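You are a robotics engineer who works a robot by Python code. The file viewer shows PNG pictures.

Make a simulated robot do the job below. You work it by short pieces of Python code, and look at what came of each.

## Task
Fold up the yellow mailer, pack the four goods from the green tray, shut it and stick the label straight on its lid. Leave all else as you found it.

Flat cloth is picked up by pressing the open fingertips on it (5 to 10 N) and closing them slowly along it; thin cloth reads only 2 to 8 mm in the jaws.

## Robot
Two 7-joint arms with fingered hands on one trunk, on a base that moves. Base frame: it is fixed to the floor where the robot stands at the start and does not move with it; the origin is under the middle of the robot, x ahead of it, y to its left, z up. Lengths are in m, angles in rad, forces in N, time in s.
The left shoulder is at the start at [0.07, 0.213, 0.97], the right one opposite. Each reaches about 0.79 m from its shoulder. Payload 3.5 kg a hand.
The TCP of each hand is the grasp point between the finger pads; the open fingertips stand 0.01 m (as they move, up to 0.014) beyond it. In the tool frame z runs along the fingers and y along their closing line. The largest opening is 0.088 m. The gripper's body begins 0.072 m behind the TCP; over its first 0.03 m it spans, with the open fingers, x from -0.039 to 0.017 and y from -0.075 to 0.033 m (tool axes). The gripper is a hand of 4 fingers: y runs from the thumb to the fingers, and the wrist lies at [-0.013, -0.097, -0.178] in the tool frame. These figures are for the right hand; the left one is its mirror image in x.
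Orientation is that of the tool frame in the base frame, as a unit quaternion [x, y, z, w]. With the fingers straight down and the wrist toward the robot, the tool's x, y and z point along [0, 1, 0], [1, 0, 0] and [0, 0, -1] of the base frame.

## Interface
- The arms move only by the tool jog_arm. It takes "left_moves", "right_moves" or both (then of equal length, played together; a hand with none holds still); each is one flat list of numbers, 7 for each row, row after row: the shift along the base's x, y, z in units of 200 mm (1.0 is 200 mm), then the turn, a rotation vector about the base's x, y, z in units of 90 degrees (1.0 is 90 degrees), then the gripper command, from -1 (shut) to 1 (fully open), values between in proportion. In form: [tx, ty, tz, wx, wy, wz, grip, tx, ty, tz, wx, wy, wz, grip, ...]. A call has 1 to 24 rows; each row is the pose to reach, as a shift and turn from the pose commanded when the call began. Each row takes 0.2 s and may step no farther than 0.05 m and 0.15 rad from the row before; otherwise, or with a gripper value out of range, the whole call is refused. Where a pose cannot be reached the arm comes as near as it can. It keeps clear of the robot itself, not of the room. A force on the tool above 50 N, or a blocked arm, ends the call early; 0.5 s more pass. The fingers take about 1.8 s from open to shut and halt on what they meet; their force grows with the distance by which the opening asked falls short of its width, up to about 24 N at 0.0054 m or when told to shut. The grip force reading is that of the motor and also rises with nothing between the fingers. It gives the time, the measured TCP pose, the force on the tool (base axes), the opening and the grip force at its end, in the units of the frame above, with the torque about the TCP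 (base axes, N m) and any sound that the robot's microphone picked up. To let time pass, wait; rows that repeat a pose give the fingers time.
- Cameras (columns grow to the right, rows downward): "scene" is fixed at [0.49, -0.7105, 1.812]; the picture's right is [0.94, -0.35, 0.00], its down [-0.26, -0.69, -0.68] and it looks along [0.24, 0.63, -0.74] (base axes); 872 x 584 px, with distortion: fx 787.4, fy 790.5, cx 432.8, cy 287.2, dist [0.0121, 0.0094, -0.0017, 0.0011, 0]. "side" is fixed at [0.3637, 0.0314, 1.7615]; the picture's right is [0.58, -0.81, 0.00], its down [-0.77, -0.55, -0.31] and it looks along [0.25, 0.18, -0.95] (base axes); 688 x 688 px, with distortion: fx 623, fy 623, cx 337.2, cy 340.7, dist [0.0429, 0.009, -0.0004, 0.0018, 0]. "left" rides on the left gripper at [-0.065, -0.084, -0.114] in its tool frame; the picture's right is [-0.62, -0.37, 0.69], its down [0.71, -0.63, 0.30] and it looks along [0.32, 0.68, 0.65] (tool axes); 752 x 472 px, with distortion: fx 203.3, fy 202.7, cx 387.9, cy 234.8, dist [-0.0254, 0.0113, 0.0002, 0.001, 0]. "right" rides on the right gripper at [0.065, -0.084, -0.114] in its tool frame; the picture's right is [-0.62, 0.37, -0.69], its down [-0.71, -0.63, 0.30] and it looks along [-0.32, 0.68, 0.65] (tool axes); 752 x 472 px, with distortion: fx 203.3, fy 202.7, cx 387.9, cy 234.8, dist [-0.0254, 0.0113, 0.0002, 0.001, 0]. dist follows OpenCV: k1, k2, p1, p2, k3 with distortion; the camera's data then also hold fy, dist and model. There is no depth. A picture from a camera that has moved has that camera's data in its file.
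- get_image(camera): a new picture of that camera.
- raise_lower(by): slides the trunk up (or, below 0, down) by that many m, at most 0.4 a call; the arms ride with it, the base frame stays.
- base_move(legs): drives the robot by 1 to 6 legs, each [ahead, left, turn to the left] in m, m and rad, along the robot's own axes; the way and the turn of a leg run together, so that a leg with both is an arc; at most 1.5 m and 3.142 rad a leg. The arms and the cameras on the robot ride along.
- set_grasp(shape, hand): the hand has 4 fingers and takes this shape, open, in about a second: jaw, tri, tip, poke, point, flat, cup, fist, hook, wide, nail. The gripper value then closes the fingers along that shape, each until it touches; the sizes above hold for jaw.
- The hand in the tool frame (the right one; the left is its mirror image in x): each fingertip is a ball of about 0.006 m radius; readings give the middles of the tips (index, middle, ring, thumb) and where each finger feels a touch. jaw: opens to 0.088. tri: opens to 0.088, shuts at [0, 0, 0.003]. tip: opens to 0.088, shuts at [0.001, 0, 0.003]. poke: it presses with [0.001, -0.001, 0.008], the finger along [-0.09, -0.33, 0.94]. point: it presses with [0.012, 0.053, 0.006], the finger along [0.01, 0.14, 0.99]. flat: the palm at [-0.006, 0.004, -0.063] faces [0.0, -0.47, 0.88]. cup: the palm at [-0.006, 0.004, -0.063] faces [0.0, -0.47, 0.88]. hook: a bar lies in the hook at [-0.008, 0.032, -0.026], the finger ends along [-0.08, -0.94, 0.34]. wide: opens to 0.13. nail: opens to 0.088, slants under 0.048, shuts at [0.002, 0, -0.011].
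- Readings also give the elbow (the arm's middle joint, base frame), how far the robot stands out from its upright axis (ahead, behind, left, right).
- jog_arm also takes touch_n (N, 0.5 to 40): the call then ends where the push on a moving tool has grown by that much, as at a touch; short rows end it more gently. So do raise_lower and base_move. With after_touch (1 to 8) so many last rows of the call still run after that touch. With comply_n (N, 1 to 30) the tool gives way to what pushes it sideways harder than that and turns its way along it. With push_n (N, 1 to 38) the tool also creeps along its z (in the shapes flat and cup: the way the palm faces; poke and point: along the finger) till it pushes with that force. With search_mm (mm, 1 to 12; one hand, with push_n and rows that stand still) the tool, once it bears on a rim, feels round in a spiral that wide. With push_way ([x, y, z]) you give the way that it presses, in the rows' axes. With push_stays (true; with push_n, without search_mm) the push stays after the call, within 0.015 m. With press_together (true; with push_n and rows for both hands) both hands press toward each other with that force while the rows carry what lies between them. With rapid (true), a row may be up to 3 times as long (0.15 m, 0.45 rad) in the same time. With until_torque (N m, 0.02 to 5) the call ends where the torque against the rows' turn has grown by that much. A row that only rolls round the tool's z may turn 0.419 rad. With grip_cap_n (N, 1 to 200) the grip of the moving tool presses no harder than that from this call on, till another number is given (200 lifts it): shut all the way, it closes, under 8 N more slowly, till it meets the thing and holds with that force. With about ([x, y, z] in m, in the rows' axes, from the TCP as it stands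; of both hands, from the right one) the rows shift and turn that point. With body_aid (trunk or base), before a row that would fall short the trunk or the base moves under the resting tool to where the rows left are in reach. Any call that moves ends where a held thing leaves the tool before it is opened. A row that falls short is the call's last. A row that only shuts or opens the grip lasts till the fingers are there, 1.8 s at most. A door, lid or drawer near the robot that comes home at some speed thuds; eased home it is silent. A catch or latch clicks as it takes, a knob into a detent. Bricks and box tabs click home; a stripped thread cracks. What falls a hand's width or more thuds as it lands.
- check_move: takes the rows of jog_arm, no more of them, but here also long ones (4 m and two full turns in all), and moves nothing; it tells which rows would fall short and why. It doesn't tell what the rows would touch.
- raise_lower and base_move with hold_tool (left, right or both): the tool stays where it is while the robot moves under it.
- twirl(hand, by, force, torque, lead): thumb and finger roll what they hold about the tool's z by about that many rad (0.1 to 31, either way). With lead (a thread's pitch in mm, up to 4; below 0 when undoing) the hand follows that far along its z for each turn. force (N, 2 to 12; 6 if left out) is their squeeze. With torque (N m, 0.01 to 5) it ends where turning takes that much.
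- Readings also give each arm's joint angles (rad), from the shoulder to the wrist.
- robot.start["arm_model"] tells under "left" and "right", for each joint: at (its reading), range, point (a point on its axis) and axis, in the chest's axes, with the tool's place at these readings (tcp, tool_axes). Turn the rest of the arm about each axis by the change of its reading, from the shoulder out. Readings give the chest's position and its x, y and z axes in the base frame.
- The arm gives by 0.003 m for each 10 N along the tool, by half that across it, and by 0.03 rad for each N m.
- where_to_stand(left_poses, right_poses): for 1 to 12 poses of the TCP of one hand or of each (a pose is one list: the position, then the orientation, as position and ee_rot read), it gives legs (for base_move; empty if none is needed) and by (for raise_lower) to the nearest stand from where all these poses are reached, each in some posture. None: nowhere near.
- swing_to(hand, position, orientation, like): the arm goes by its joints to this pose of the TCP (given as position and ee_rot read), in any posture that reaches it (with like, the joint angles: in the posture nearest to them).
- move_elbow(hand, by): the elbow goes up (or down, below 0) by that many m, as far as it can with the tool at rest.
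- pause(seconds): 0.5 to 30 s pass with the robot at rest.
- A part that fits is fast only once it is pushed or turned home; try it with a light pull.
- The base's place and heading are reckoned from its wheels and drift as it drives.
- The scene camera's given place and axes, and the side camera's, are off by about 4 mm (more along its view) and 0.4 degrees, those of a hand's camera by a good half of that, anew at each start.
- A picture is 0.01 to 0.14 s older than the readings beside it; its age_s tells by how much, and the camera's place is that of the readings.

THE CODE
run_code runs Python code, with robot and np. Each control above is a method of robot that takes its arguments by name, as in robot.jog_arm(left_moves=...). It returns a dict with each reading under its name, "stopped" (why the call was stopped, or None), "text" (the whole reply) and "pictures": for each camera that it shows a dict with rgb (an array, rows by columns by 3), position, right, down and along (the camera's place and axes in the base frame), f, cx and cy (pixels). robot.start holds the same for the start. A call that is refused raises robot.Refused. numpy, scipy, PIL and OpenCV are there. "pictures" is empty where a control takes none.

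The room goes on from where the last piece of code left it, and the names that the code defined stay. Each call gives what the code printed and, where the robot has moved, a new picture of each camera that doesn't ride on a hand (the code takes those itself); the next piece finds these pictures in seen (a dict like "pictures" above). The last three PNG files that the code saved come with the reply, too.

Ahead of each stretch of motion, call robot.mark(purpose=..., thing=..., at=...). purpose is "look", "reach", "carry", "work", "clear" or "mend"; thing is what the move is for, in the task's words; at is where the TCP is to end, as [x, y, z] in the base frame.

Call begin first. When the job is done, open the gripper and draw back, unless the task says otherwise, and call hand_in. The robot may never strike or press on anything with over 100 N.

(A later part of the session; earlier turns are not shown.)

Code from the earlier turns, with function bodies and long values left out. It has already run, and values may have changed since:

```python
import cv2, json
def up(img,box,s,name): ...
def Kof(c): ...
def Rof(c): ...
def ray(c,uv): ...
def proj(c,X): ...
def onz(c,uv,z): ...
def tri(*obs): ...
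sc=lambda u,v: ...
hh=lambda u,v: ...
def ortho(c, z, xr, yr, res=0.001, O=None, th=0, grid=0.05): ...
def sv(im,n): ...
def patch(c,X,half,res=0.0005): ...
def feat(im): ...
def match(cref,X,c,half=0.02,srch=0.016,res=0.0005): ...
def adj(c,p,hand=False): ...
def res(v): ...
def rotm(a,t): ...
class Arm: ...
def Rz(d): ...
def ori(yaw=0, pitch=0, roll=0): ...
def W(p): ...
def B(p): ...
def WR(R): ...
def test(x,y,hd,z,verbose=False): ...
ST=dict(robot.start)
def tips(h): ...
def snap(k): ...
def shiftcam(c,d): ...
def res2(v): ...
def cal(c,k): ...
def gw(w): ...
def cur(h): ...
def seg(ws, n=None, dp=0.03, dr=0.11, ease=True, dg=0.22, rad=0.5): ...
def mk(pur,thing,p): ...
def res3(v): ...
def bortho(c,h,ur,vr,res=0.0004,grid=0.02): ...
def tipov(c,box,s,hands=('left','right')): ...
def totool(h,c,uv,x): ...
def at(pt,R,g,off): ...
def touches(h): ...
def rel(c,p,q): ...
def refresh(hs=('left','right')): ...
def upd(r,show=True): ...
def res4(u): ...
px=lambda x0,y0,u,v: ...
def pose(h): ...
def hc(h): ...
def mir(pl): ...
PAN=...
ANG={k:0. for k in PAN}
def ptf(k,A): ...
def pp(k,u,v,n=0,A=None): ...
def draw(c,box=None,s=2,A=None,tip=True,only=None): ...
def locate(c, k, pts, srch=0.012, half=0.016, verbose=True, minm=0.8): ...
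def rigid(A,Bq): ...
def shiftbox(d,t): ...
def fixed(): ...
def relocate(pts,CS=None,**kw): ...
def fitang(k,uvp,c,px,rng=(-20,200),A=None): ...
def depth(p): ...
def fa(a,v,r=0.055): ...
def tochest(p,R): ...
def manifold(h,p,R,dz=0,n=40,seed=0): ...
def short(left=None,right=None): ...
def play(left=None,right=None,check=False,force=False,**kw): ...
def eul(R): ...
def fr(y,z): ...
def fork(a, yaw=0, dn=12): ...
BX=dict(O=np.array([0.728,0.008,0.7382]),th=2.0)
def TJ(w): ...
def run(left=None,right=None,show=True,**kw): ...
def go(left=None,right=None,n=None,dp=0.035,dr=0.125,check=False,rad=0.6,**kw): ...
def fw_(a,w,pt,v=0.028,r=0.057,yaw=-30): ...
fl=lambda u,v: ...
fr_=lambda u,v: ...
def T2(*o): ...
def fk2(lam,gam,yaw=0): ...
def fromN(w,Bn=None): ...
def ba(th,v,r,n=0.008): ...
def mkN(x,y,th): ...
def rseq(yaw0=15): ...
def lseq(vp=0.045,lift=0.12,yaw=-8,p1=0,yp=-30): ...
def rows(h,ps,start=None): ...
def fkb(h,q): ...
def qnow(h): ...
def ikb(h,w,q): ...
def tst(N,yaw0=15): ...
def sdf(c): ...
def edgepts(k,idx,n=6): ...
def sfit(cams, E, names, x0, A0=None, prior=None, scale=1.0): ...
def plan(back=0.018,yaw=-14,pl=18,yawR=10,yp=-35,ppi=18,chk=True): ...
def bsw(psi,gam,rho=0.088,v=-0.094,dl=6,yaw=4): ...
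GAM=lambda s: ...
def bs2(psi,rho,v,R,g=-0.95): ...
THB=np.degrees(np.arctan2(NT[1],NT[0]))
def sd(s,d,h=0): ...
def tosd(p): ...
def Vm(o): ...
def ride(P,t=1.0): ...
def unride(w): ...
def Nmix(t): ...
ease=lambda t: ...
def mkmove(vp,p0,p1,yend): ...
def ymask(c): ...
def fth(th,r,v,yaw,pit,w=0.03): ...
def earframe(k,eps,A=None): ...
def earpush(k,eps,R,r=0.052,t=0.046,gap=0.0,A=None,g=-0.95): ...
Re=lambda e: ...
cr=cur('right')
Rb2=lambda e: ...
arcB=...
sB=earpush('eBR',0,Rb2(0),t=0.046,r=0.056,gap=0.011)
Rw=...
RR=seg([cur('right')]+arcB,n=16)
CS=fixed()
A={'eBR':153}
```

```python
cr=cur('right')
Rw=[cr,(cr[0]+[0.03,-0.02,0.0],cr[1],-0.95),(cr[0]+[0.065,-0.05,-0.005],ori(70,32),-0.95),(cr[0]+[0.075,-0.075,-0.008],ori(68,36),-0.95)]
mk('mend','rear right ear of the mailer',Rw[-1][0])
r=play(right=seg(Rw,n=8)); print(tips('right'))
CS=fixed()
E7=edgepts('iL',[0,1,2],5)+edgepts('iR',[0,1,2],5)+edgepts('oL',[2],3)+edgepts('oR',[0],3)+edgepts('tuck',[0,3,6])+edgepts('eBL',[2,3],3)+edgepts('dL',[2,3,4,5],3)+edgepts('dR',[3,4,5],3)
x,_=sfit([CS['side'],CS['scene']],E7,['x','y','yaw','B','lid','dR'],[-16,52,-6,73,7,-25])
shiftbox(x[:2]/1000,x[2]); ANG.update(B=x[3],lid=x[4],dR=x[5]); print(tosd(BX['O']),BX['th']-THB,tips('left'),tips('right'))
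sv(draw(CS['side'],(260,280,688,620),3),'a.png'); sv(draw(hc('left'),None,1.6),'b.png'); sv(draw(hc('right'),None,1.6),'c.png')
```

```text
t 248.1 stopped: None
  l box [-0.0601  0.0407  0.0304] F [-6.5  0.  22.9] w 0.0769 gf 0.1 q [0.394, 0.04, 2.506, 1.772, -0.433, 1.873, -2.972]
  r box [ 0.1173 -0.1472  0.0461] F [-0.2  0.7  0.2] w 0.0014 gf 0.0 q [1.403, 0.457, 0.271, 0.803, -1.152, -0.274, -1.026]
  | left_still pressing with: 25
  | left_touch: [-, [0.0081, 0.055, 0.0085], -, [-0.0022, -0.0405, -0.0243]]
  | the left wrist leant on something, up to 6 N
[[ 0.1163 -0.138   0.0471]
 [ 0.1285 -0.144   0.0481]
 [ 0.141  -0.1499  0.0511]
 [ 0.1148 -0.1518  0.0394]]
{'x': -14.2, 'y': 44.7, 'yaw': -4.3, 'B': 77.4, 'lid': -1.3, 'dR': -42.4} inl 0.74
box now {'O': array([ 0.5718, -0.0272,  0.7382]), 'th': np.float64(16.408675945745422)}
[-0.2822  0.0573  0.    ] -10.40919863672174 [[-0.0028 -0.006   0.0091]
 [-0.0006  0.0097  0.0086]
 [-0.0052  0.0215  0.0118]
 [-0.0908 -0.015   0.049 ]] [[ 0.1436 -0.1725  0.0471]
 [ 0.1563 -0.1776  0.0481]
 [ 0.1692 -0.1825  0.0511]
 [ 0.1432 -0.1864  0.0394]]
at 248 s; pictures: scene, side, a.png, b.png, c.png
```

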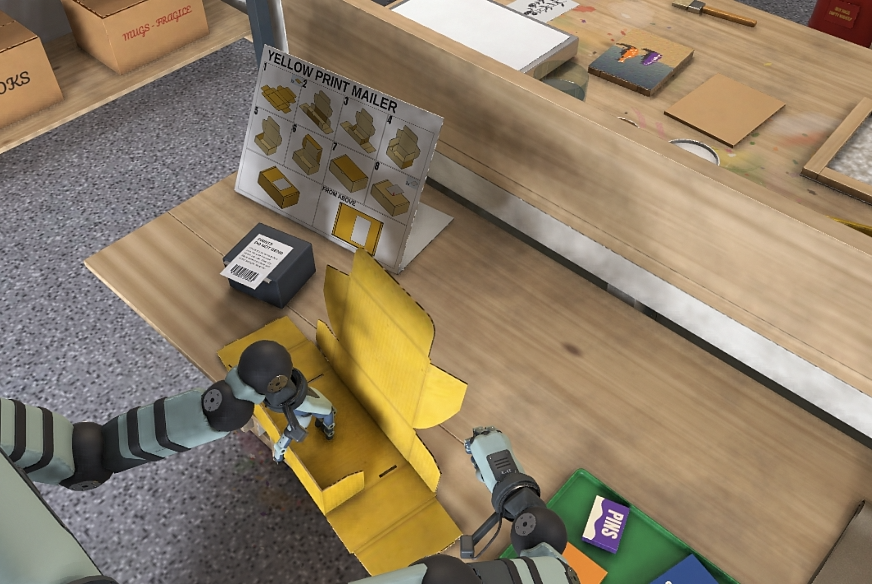

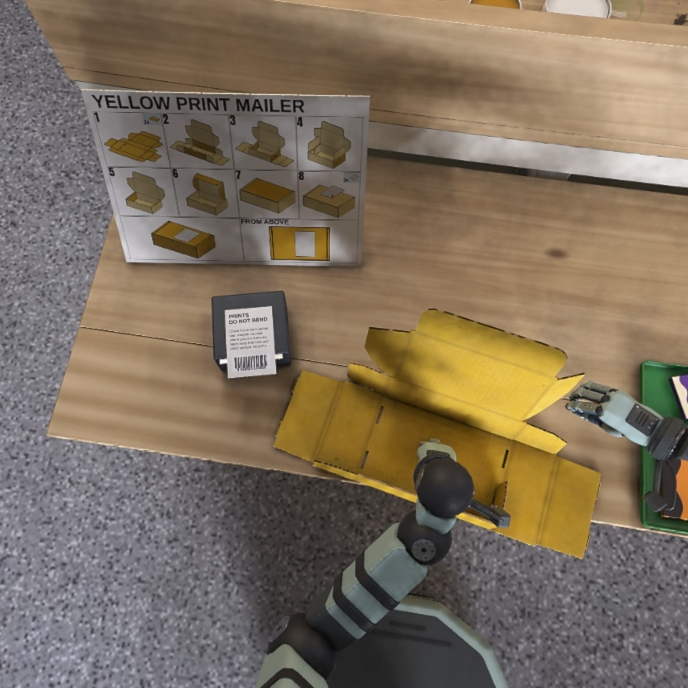

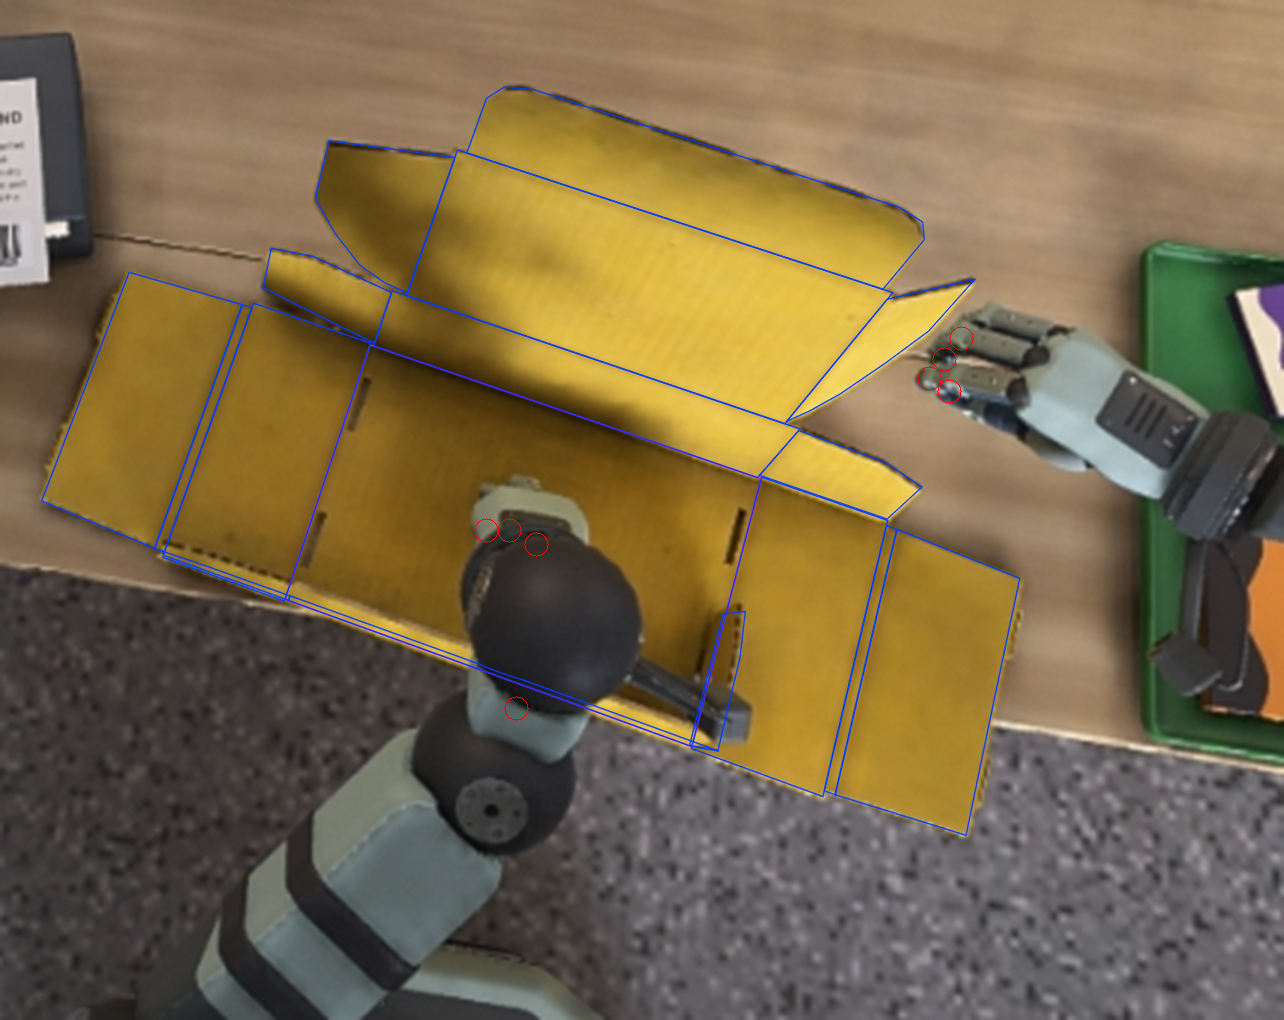

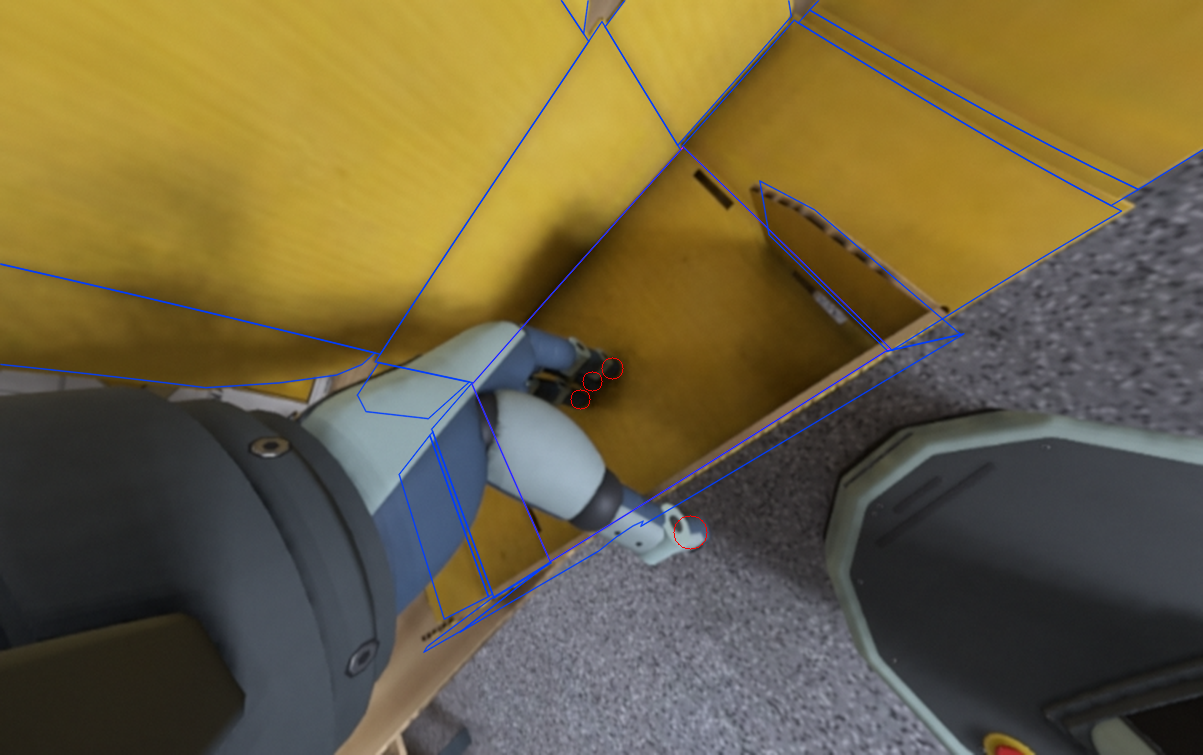

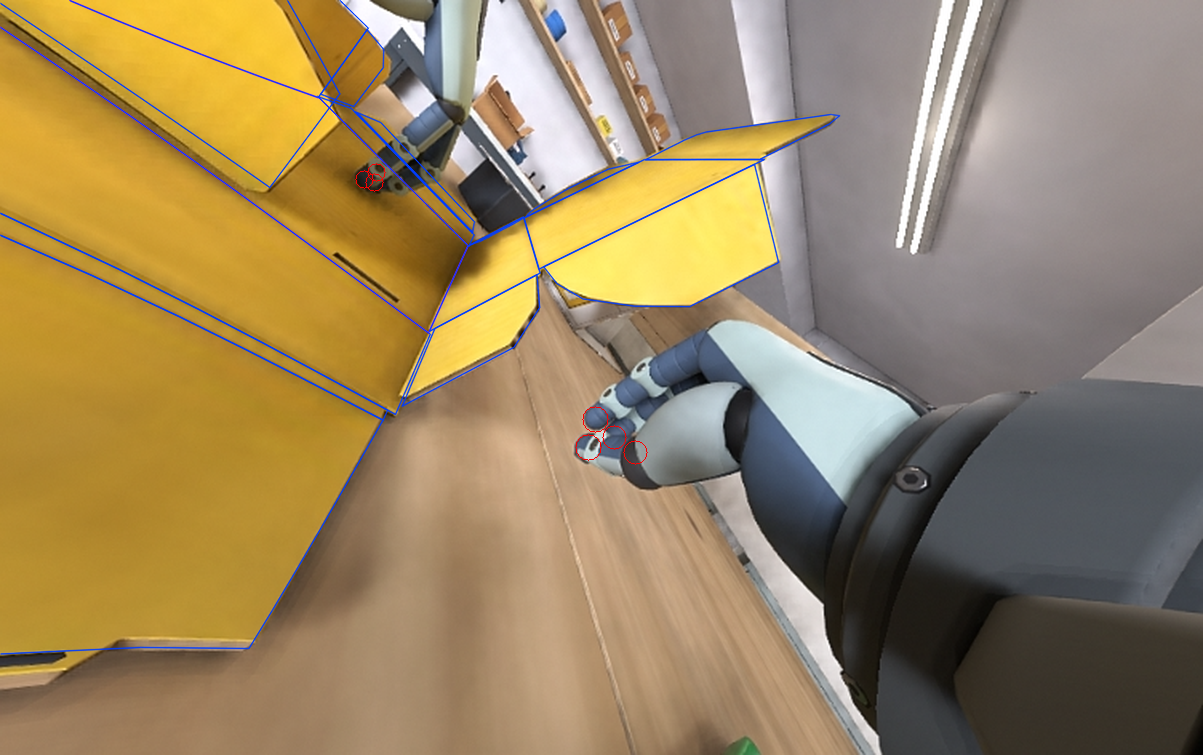

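```python
ANG.update(F=92,eFR=92)
def hand_s(h,g):
    w=(g+1)/2*0.088; S=[]; N=[]
    for nm_,x,xk,z0 in(('i',.005,.003,.003),('m',-.009,-.011,.003),('r',-.023,-.026,0.0)):
        tip=np.array([x,w/2+.006,z0]); dip=np.array([x,.014+.40*w,-.008+z0/2-.03*w]); pip=np.array([(x+xk)/2,.024+.2*w,-.024-.07*w]); mcp=np.array([xk,.024,-.061])
        for p,r_,t in((tip,.0063,'tip'),(dip,.007,'dip'),((dip+pip)/2,.007,'mid'),(pip,.008,'pip'),(pip*.66+mcp*.34,.008,'pr1'),(pip*.33+mcp*.67,.008,'pr2'),(mcp,.009,'mcp')): S.append([*p,r_]); N.append(nm_+t)
    tip=np.array([0,-(w/2+.0065),.002]); ip=np.array([0,-(.017+.42*w),-.010]); mc=np.array([0,-(.034+.12*w),-.034-.06*w]); ba=np.array([0,-.016,-.066])
    for p,r_,t in((tip,.007,'tip'),(ip,.008,'ip'),((ip+mc)/2,.008,'pr'),(mc,.0095,'mcp'),(mc*.6+ba*.4,.013,'met'),(ba,.012,'base')): S.append([*p,r_]); N.append('t'+t)
    for x in(.002,-.022):
        for y,z in((.014,-.072),(-.004,-.087),(-.024,-.10)): S.append([x,y,z,.016]); N.append('palm')
    S+=[[-.01,-.05,-.124,.038],[-.012,-.07,-.148,.034],[-.013,-.097,-.178,.043],[.072,-.092,-.122,.02],[.04,-.075,-.122,.008]]; N+=['cuff','cuff2','wrist','cam','brk']
    S=np.array(S)
    if h=='left': S[:,0]*=-1
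    return S,N
def hw(h,w): S,N=hand_s(h,w[2]); return w[0]+S[:,:3]@w[1].T,S[:,3],N
def pdist(k,X,A=None):
    R,t=ptf(k,{**ANG,**(A or {})}); Y=(X-t)@R; pl=np.array(PAN[k][3],np.float32)*1000
    d=np.array([max(0,-cv2.pointPolygonTest(pl,(float(y[0]*1000),float(y[1]*1000)),True)) for y in Y])/1000
    return np.hypot(d,Y[:,2])-0.001
def clear(h,w,A=None,keys=None,thr=0.006,other=None):
    X,r_,N=hw(h,w); o=[]
    for k in keys or PAN:
        d=pdist(k,X,A)-r_; i=d.argmin()
        if d[i]<thr: o.append('%s:%s %.0f'%(k,N[i],d[i]*1000))
    d=np.where([depth(p)>-q for p,q in zip(X,r_)],X[:,2]-r_,1); i=d.argmin()
    if d[i]<thr: o.append('bench:%s %.0f'%(N[i],d[i]*1000))
    T=np.array([tosd(W(p)) for p in X]); d=np.where((T[:,0]-r_<-0.6)&(T[:,1]+r_>0.005)&(T[:,1]-r_<0.27),T[:,2]-r_-0.02,1); i=d.argmin()
    if d[i]<thr: o.append('tray:%s %.0f'%(N[i],d[i]*1000))
    if other is not None:
        Y,q,M=hw('left' if h=='right' else 'right',other); D=np.linalg.norm(X[:,None]-Y[None],axis=2)-r_[:,None]-q[None]; i,j=np.unravel_index(D.argmin(),D.shape)
        if D[i,j]<thr+0.01: o.append('hand:%s-%s %.0f'%(N[i],M[j],D[i,j]*1000))
    return o
def nowp(h): c=cur(h); return (c[0],c[1],gw(ST[h+'_gripper_width']))
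def hov(c,box,s,hands=('left','right')):
    box=box or (0,0,*c['rgb'].shape[1::-1]); im=tipov(c,box,s,())
    for h in hands:
        X,r_,N=hw(h,nowp(h))
        for p,q in zip(X,r_):
            P_=W(p); dd=(P_-c['position'])@c['along']
            if dd>0.03:
                uv=proj(c,P_)[0]; cv2.circle(im,(int((uv[0]-box[0]+.5)*s),int((uv[1]-box[1]+.5)*s)),int(q*c['f']/dd*s),(255,0,0),1,cv2.LINE_AA)
    return im
sv(hov(CS['scene'],(190,320,590,584),3.5),'a.png'); sv(hov(hc('right'),(150,0,500,350),3.2),'b.png'); sv(hov(CS['side'],(400,350,688,560),4.5),'c.png')
```

```text
at 248 s; pictures: a.png, b.png, c.png
```

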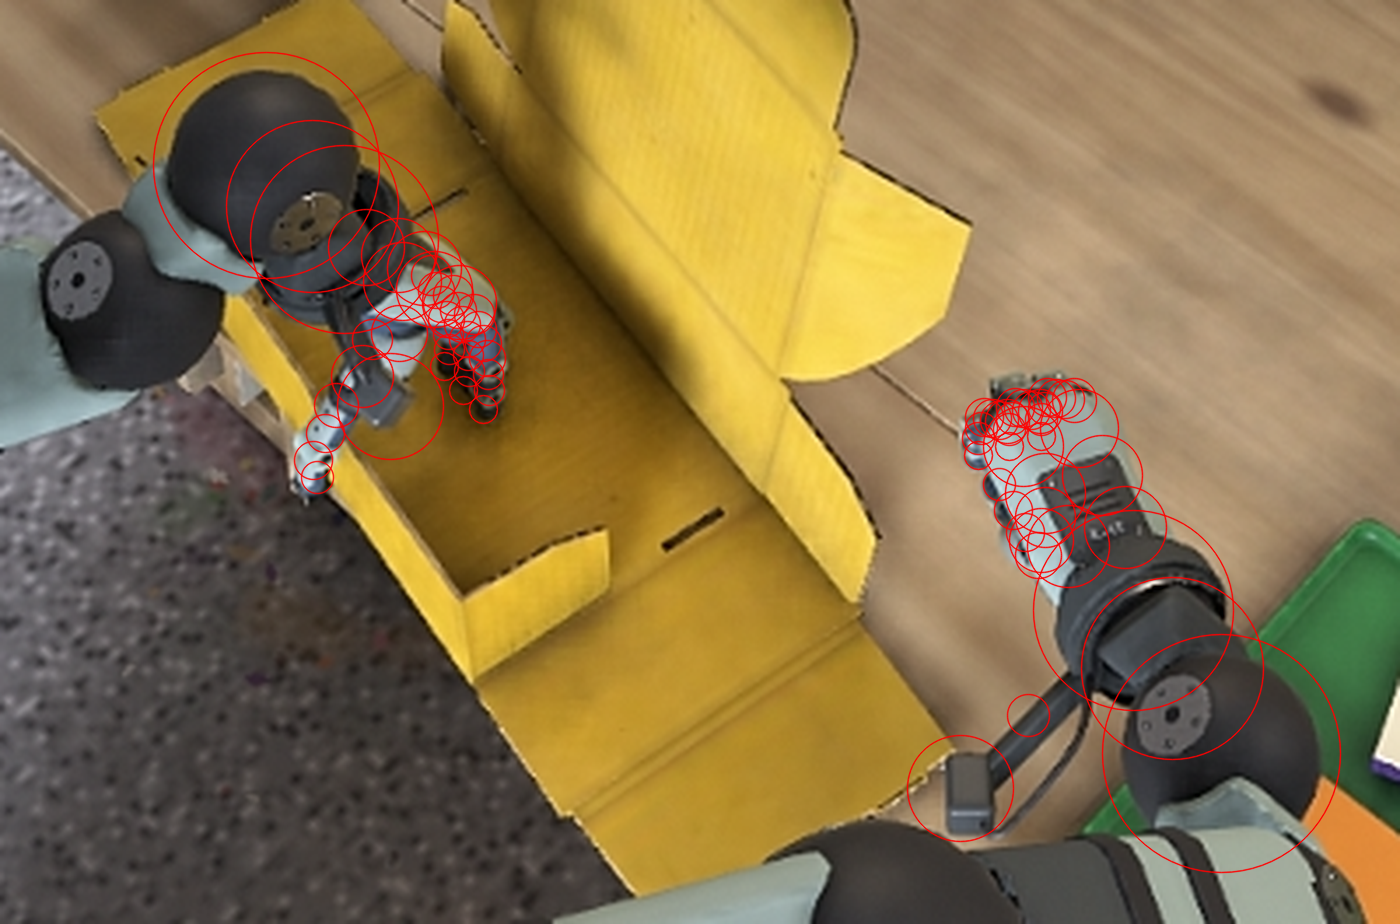

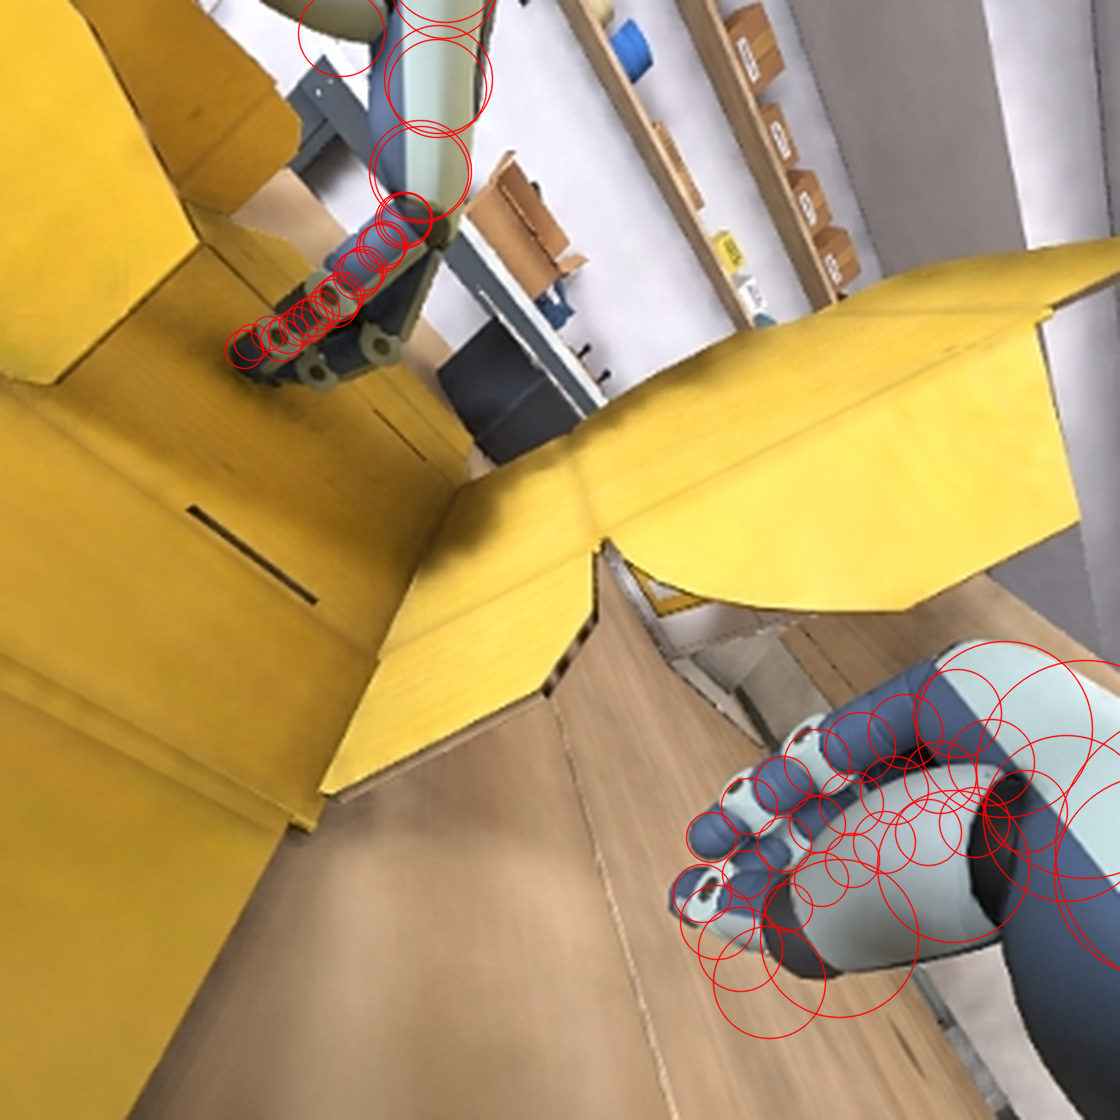

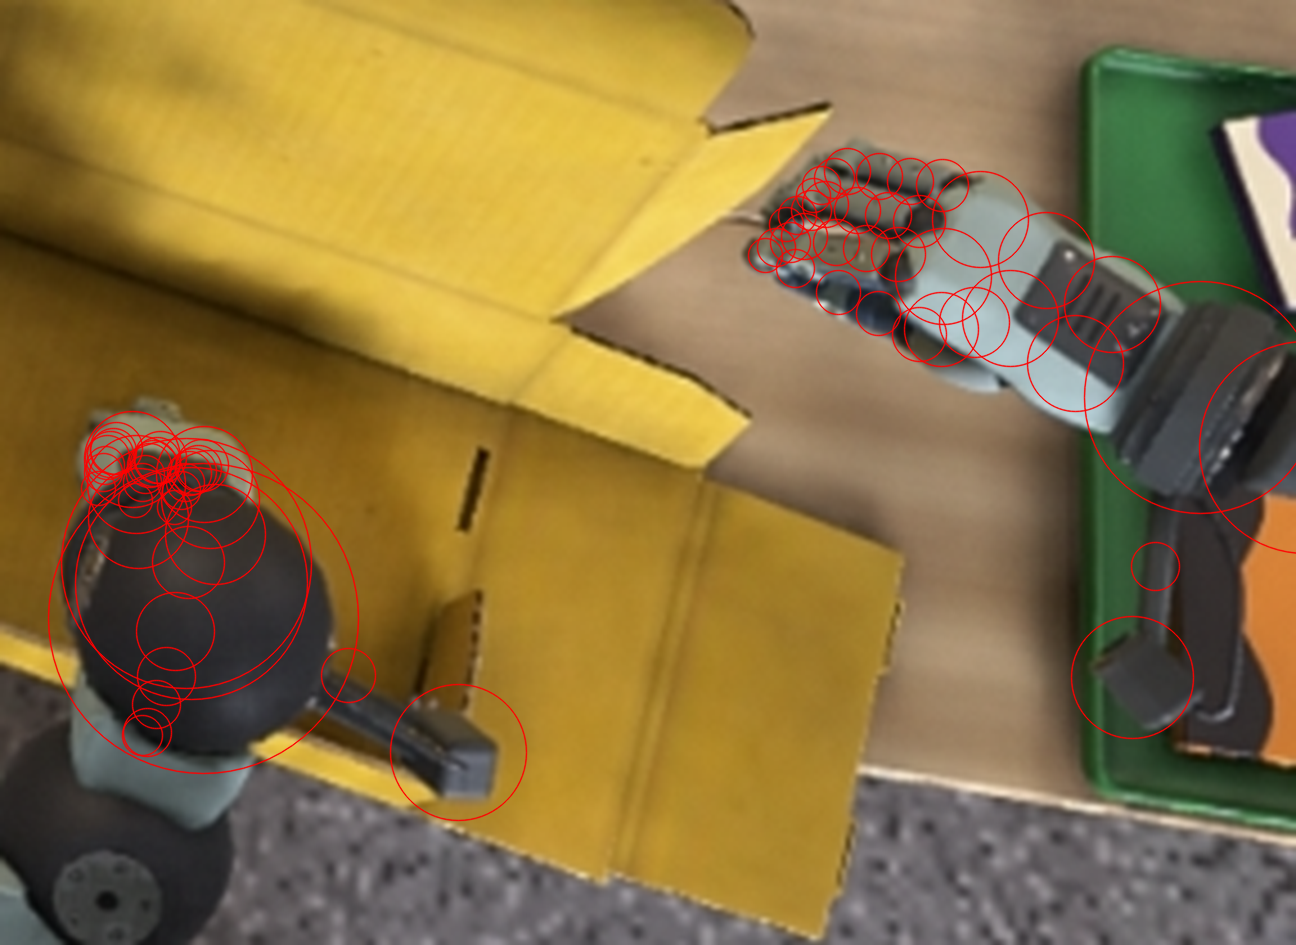

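```python
def hand_s(h,g):
    w=(g+1)/2*0.088; S=[]; N=[]
    for nm_,x,xk,z0,bl in(('i',.005,.003,.003,0),('m',-.009,-.012,.003,.010),('r',-.023,-.027,0.0,.004)):
        tip=np.array([x,w/2+.006,z0]); dip=np.array([x,.014+.38*w+bl/2,-.007+z0/2-.03*w]); pip=np.array([(x+xk)/2,.024+.17*w+bl,-.024-.05*w]); mcp=np.array([xk,.024+bl/3,-.061])
        for p,r_,t in((tip,.0063,'tip'),(dip,.007,'dip'),((dip+pip)/2,.007,'mid'),(pip,.008,'pip'),(pip*.66+mcp*.34,.008,'pr1'),(pip*.33+mcp*.67,.008,'pr2'),(mcp,.009,'mcp')): S.append([*p,r_]); N.append(nm_+t)
    tip=np.array([0,-(w/2+.0065),.002]); ip=np.array([0,-(.013+.47*w),-.009]); mc=np.array([0,-(.027+.18*w),-.034-.04*w]); ba=np.array([0,-.016,-.07])
    for p,r_,t in((tip,.007,'tip'),(ip,.008,'ip'),((ip+mc)/2,.008,'pr'),(mc,.0095,'mcp'),(mc*.55+ba*.45,.013,'met'),(ba,.012,'base')): S.append([*p,r_]); N.append('t'+t)
    for x in(.002,-.022):
        for y,z in((.014,-.072),(-.004,-.087),(-.024,-.10)): S.append([x,y,z,.016]); N.append('palm')
    S+=[[-.01,-.052,-.124,.034],[-.012,-.07,-.148,.03],[-.013,-.097,-.178,.038],[.072,-.092,-.122,.017],[.04,-.075,-.122,.008]]; N+=['cuff','cuff2','wrist','cam','brk']
    S=np.array(S)
    if h=='left': S[:,0]*=-1
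    return S,N
def touch(h,k,R,g,pt,nrm,A=None,anchor=(0,0,0.002),gap=0.0,lim=0.04):
    # anchor over pt, then shifted along the normal till the hand just touches panel k
    p=np.array(pt)-R@np.array(anchor)+nrm*lim
    for it in range(40):
        X,r_,N=hw(h,(p,R,g)); d=(pdist(k,X,A)-r_).min()-gap
        if d<1e-4: break
        p=p-nrm*max(d,2e-4)
    return (p,R,g)
def ear2(h,k,e,R,r,t,gap=0,A=None,anchor=None):
    P0,a,ee,Nn=earframe(k,e,A); anchor=np.array([-.007,.002,.002] if anchor is None else anchor)*([-1,1,1] if h=='left' else 1)
    return touch(h,k,R,-0.95,P0+a*t+ee*r,Nn,{**(A or {}),k:e},anchor,gap)
I=np.interp
def Rb3(e): return rotm([0,1,0],np.radians(I(e,[0,35,80],[24,22,0])))@ori(I(e,[0,90,150],[80,78,74]),I(e,[0,60,150],[36,35,25]))
def Bw(e): return I(e,[0,15,40,80,150],[77.4,84,84,78,72])
ES=(0,12,25,40,58,78,100,120,138,156)
arcB=[ear2('right','eBR',e,Rb3(e),I(e,[0,60,100],[0.057,0.055,0.05]),I(e,[0,35,90],[0.022,0.02,0.034]),A={'B':Bw(e)},anchor=np.array([I(e,[30,90],[.005,-.007]),I(e,[30,90],[.006,.002]),.003])) for e in ES]
sB=(arcB[0][0]+[0.012,-0.002,0.001],arcB[0][1],-0.95)
cl=nowp('left')
for e,w in zip((0,)+ES,[sB]+arcB): print(e,w[0],clear('right',w,{'B':Bw(e),'eBR':e},thr=0.012,other=cl),'| B=98:',clear('right',w,{'B':98},keys=['lid','dR'],thr=0.004))
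print(short(right=[sB]+arcB))
```

```text
0 [ 0.1006 -0.1764  0.0193] ['eBR:itip 11', 'bench:ttip 7'] | B=98: []
0 [ 0.0886 -0.1744  0.0183] ['eBR:itip -0', 'oR:ttip 8', 'tR:ttip 10', 'iR:ttip 12', 'bench:ttip 6'] | B=98: []
12 [ 0.075  -0.1743  0.0202] ['eBR:itip 0', 'oR:ttip 6', 'tR:ttip 6', 'iR:ttip 8', 'bench:ttip 8'] | B=98: []
25 [ 0.0622 -0.1714  0.0208] ['eBR:itip 0', 'oR:ttip 7', 'tR:ttip 7', 'iR:ttip 10', 'bench:ttip 9'] | B=98: []
40 [ 0.0494 -0.1653  0.0238] ['eBR:itip 0', 'oR:ttip 10', 'bench:ttip 11'] | B=98: []
58 [ 0.0377 -0.1563  0.0327] ['eBR:idip -0'] | B=98: []
78 [ 0.028  -0.1409  0.042 ] ['eBR:idip -0'] | B=98: []
100 [ 0.0235 -0.1216  0.0479] ['eBR:mmid 0'] | B=98: []
120 [ 0.0251 -0.1019  0.0493] ['eBR:rdip -0'] | B=98: ['lid:rpr1 1', 'dR:rpr1 1']
138 [ 0.03   -0.0875  0.0494] ['eBR:rdip -0'] | B=98: ['lid:rmcp -6', 'dR:rmcp -5']
156 [ 0.0393 -0.0739  0.0473] ['eBR:rdip 0'] | B=98: ['lid:palm -14', 'dR:palm -11']
None
at 248 s; pictures: scene, side
```

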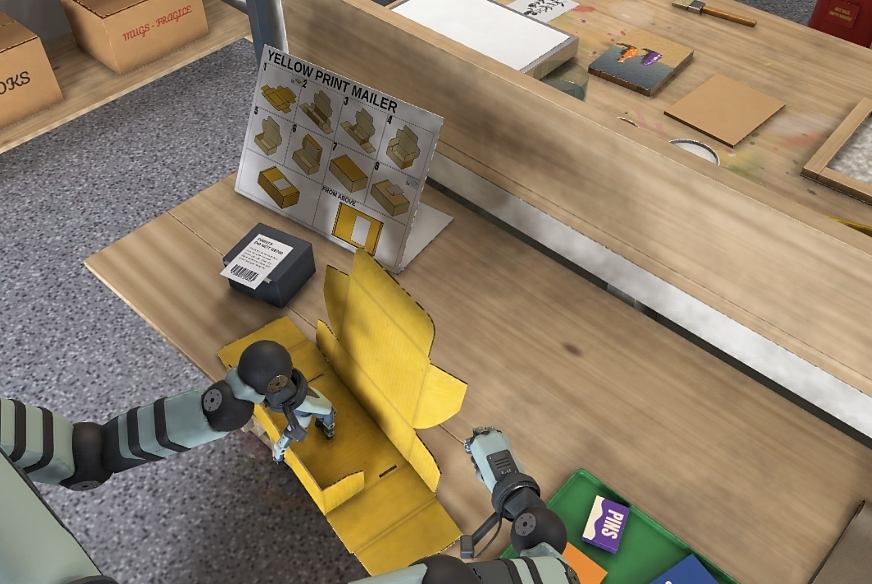

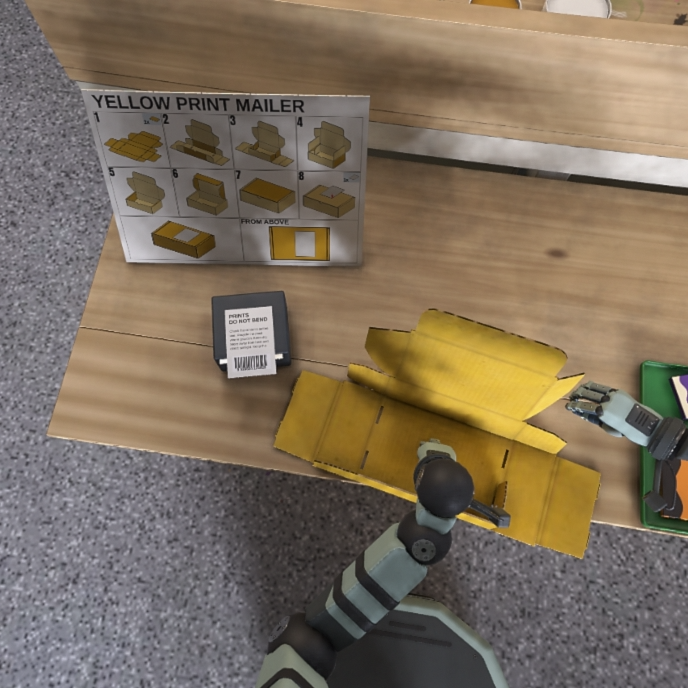

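```python
mk('work','rear right ear of the mailer',arcB[-1][0])
RR=seg([cur('right'),sB],n=6)+seg([sB]+arcB[:5],n=10,ease=False)
r=play(right=RR); print(tips('right'))
CS=fixed(); A={'eBR':58,'B':81}
sv(draw(CS['side'],(400,360,688,620),4,A=A),'a.png'); sv(draw(hc('left'),None,1.6,A=A),'b.png'); sv(draw(hc('right'),None,1.6,A=A),'c.png')
```

```text
t 252.6 stopped: None
  l box [-0.0463 -0.0071  0.0298] F [-8.3 -1.8 24.6] w 0.0748 gf 0.0 q [0.398, 0.035, 2.51, 1.761, -0.433, 1.885, -2.974]
  r box [ 0.0381 -0.155   0.033 ] F [-0.  -0.4 -0.7] w 0.0016 gf 0.0 q [1.58, 0.419, 0.082, 1.304, -1.176, -0.202, -1.155]
  | left_still pressing with: 25
  | left_touch: [-, [0.0078, 0.0461, 0.0104], -, [-0.0016, -0.0411, -0.0262]]
  | right_touch: [[0.0095, 0.0129, 0.005], -, -, -]
[[ 0.0347 -0.1466  0.036 ]
 [ 0.0486 -0.1499  0.0328]
 [ 0.0624 -0.1533  0.0331]
 [ 0.0352 -0.1601  0.0267]]
at 255 s; pictures: scene, side, a.png, b.png, c.png
```

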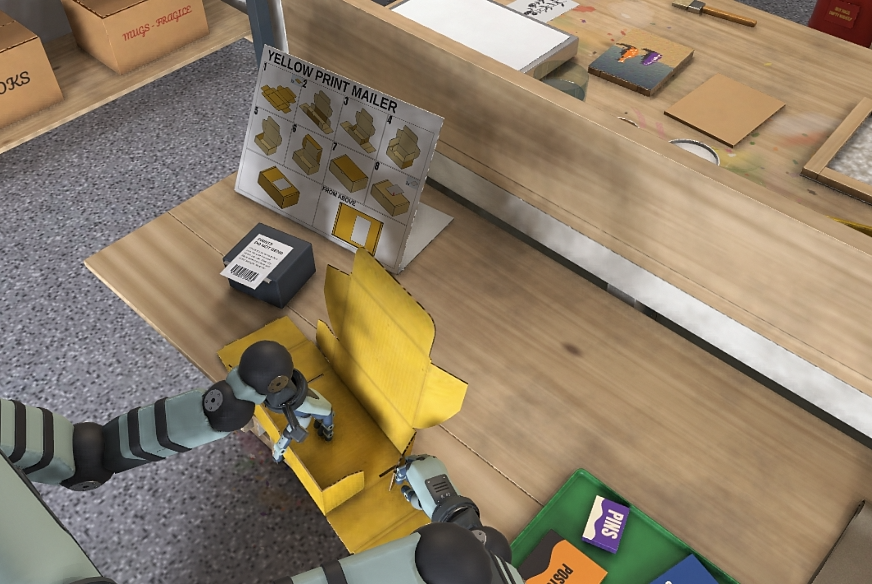

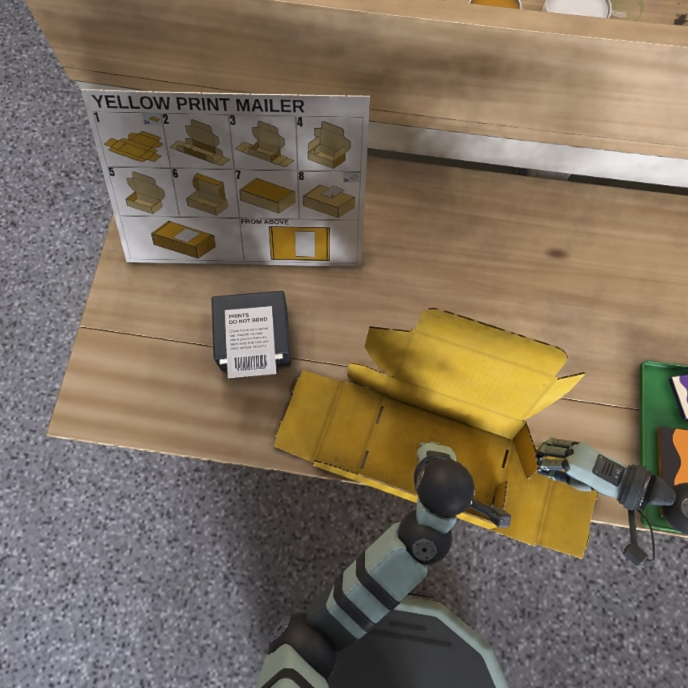

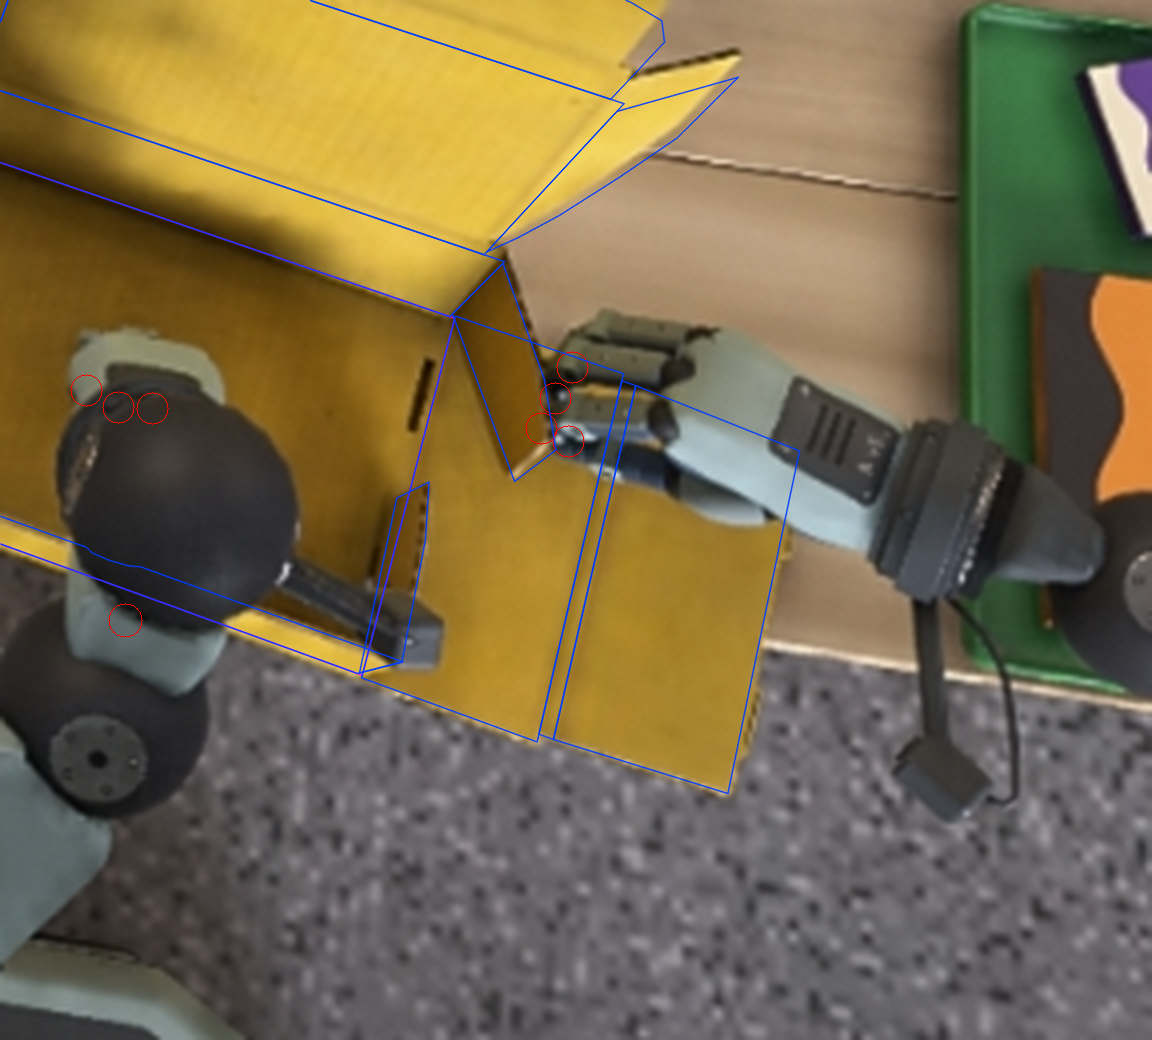

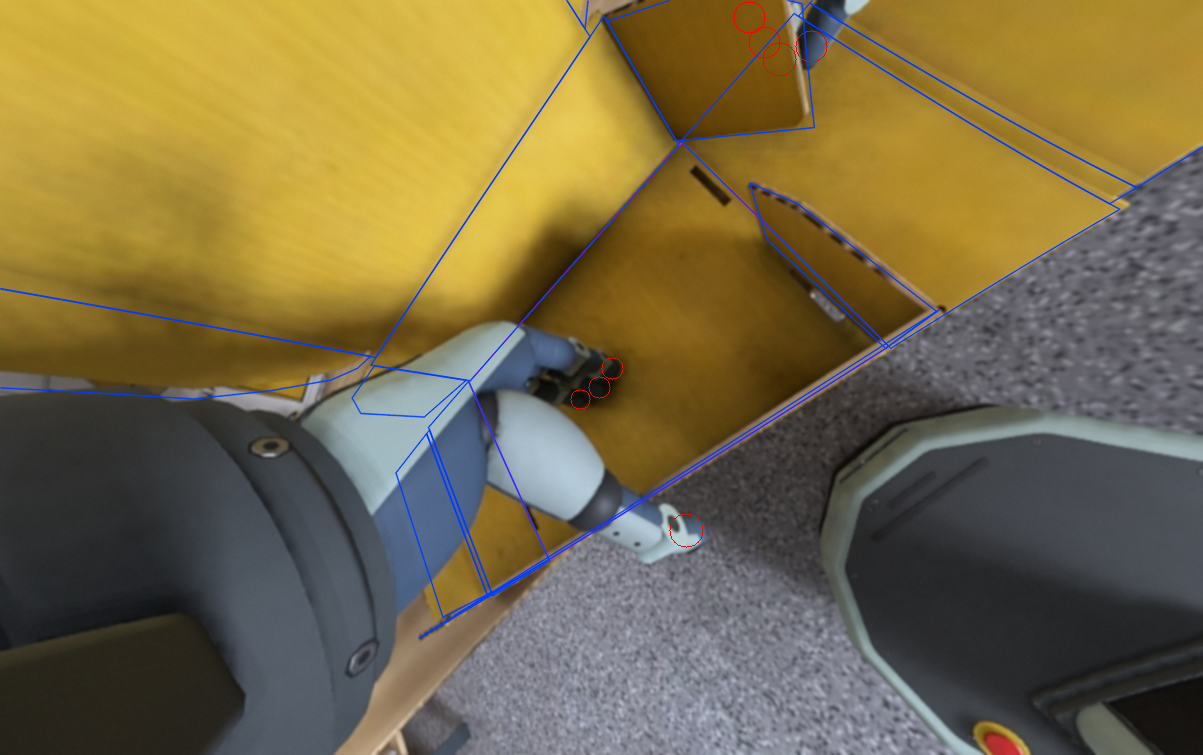

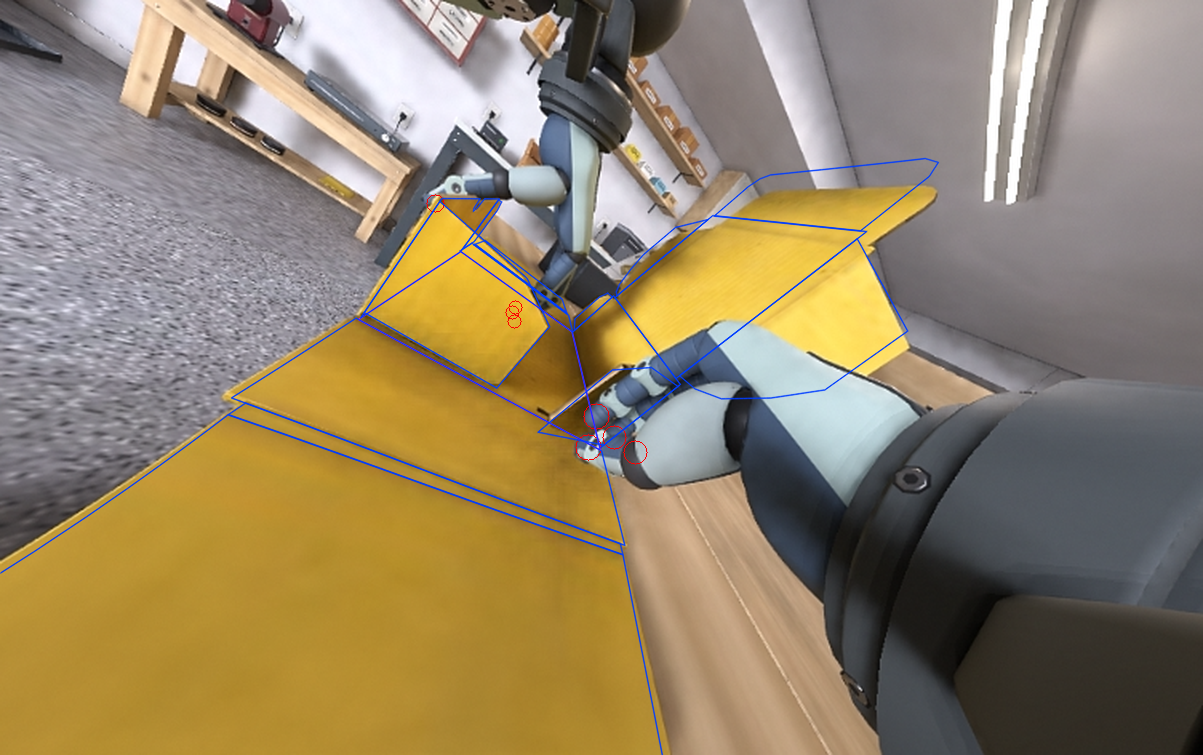

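```python
arcB2=[ear2('right','eBR',e,Rb3(e),I(e,[0,60,100],[0.057,0.055,0.05]),I(e,[0,35,90],[0.022,0.02,0.032]),A={'B':I(e,[80,150],[77,74])},anchor=np.array([I(e,[30,90],[.005,-.007]),I(e,[30,90],[.006,.002]),.003])) for e in (78,100,120,137,152)]
RR=seg([cur('right')]+arcB2,n=11)
r=play(right=RR+[RR[-1]]*2); print(tips('right'))
CS=fixed(); A={'eBR':150,'B':76}
sv(draw(CS['side'],(400,360,688,620),4,A=A),'a.png'); sv(draw(hc('left'),None,1.6,A=A),'b.png'); sv(draw(hc('right'),None,1.6,A=A),'c.png')
```

```text
t 261.0 stopped: None
  l box [-0.0472 -0.0082  0.0295] F [-10.4  -2.5  24.9] w 0.0743 gf 0.1 q [0.396, 0.038, 2.505, 1.766, -0.433, 1.885, -2.969]
  r box [ 0.0331 -0.0773  0.0455] F [-1.4 -0.6  0.7] w 0.0018 gf 0.1 q [1.784, 0.182, 0.089, 1.597, -0.904, 0.162, -1.267]
  | left_mean force: [-8.55, -4.95, 25.12]
  | left_still pressing with: 25
  | left_touch: [-, [0.0082, 0.0489, 0.0092], -, [-0.0014, -0.0394, -0.0261]]
  | right_mean force: [-0.21, -0.48, 0.45]
  | right_touch: [-, -, [-0.0284, 0.0218, -0.0054], -]
[[ 0.0308 -0.0671  0.0449]
 [ 0.044  -0.0729  0.0461]
 [ 0.0573 -0.0771  0.0491]
 [ 0.0307 -0.0833  0.0399]]
at 263 s; pictures: scene, side, a.png, b.png, c.png
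```

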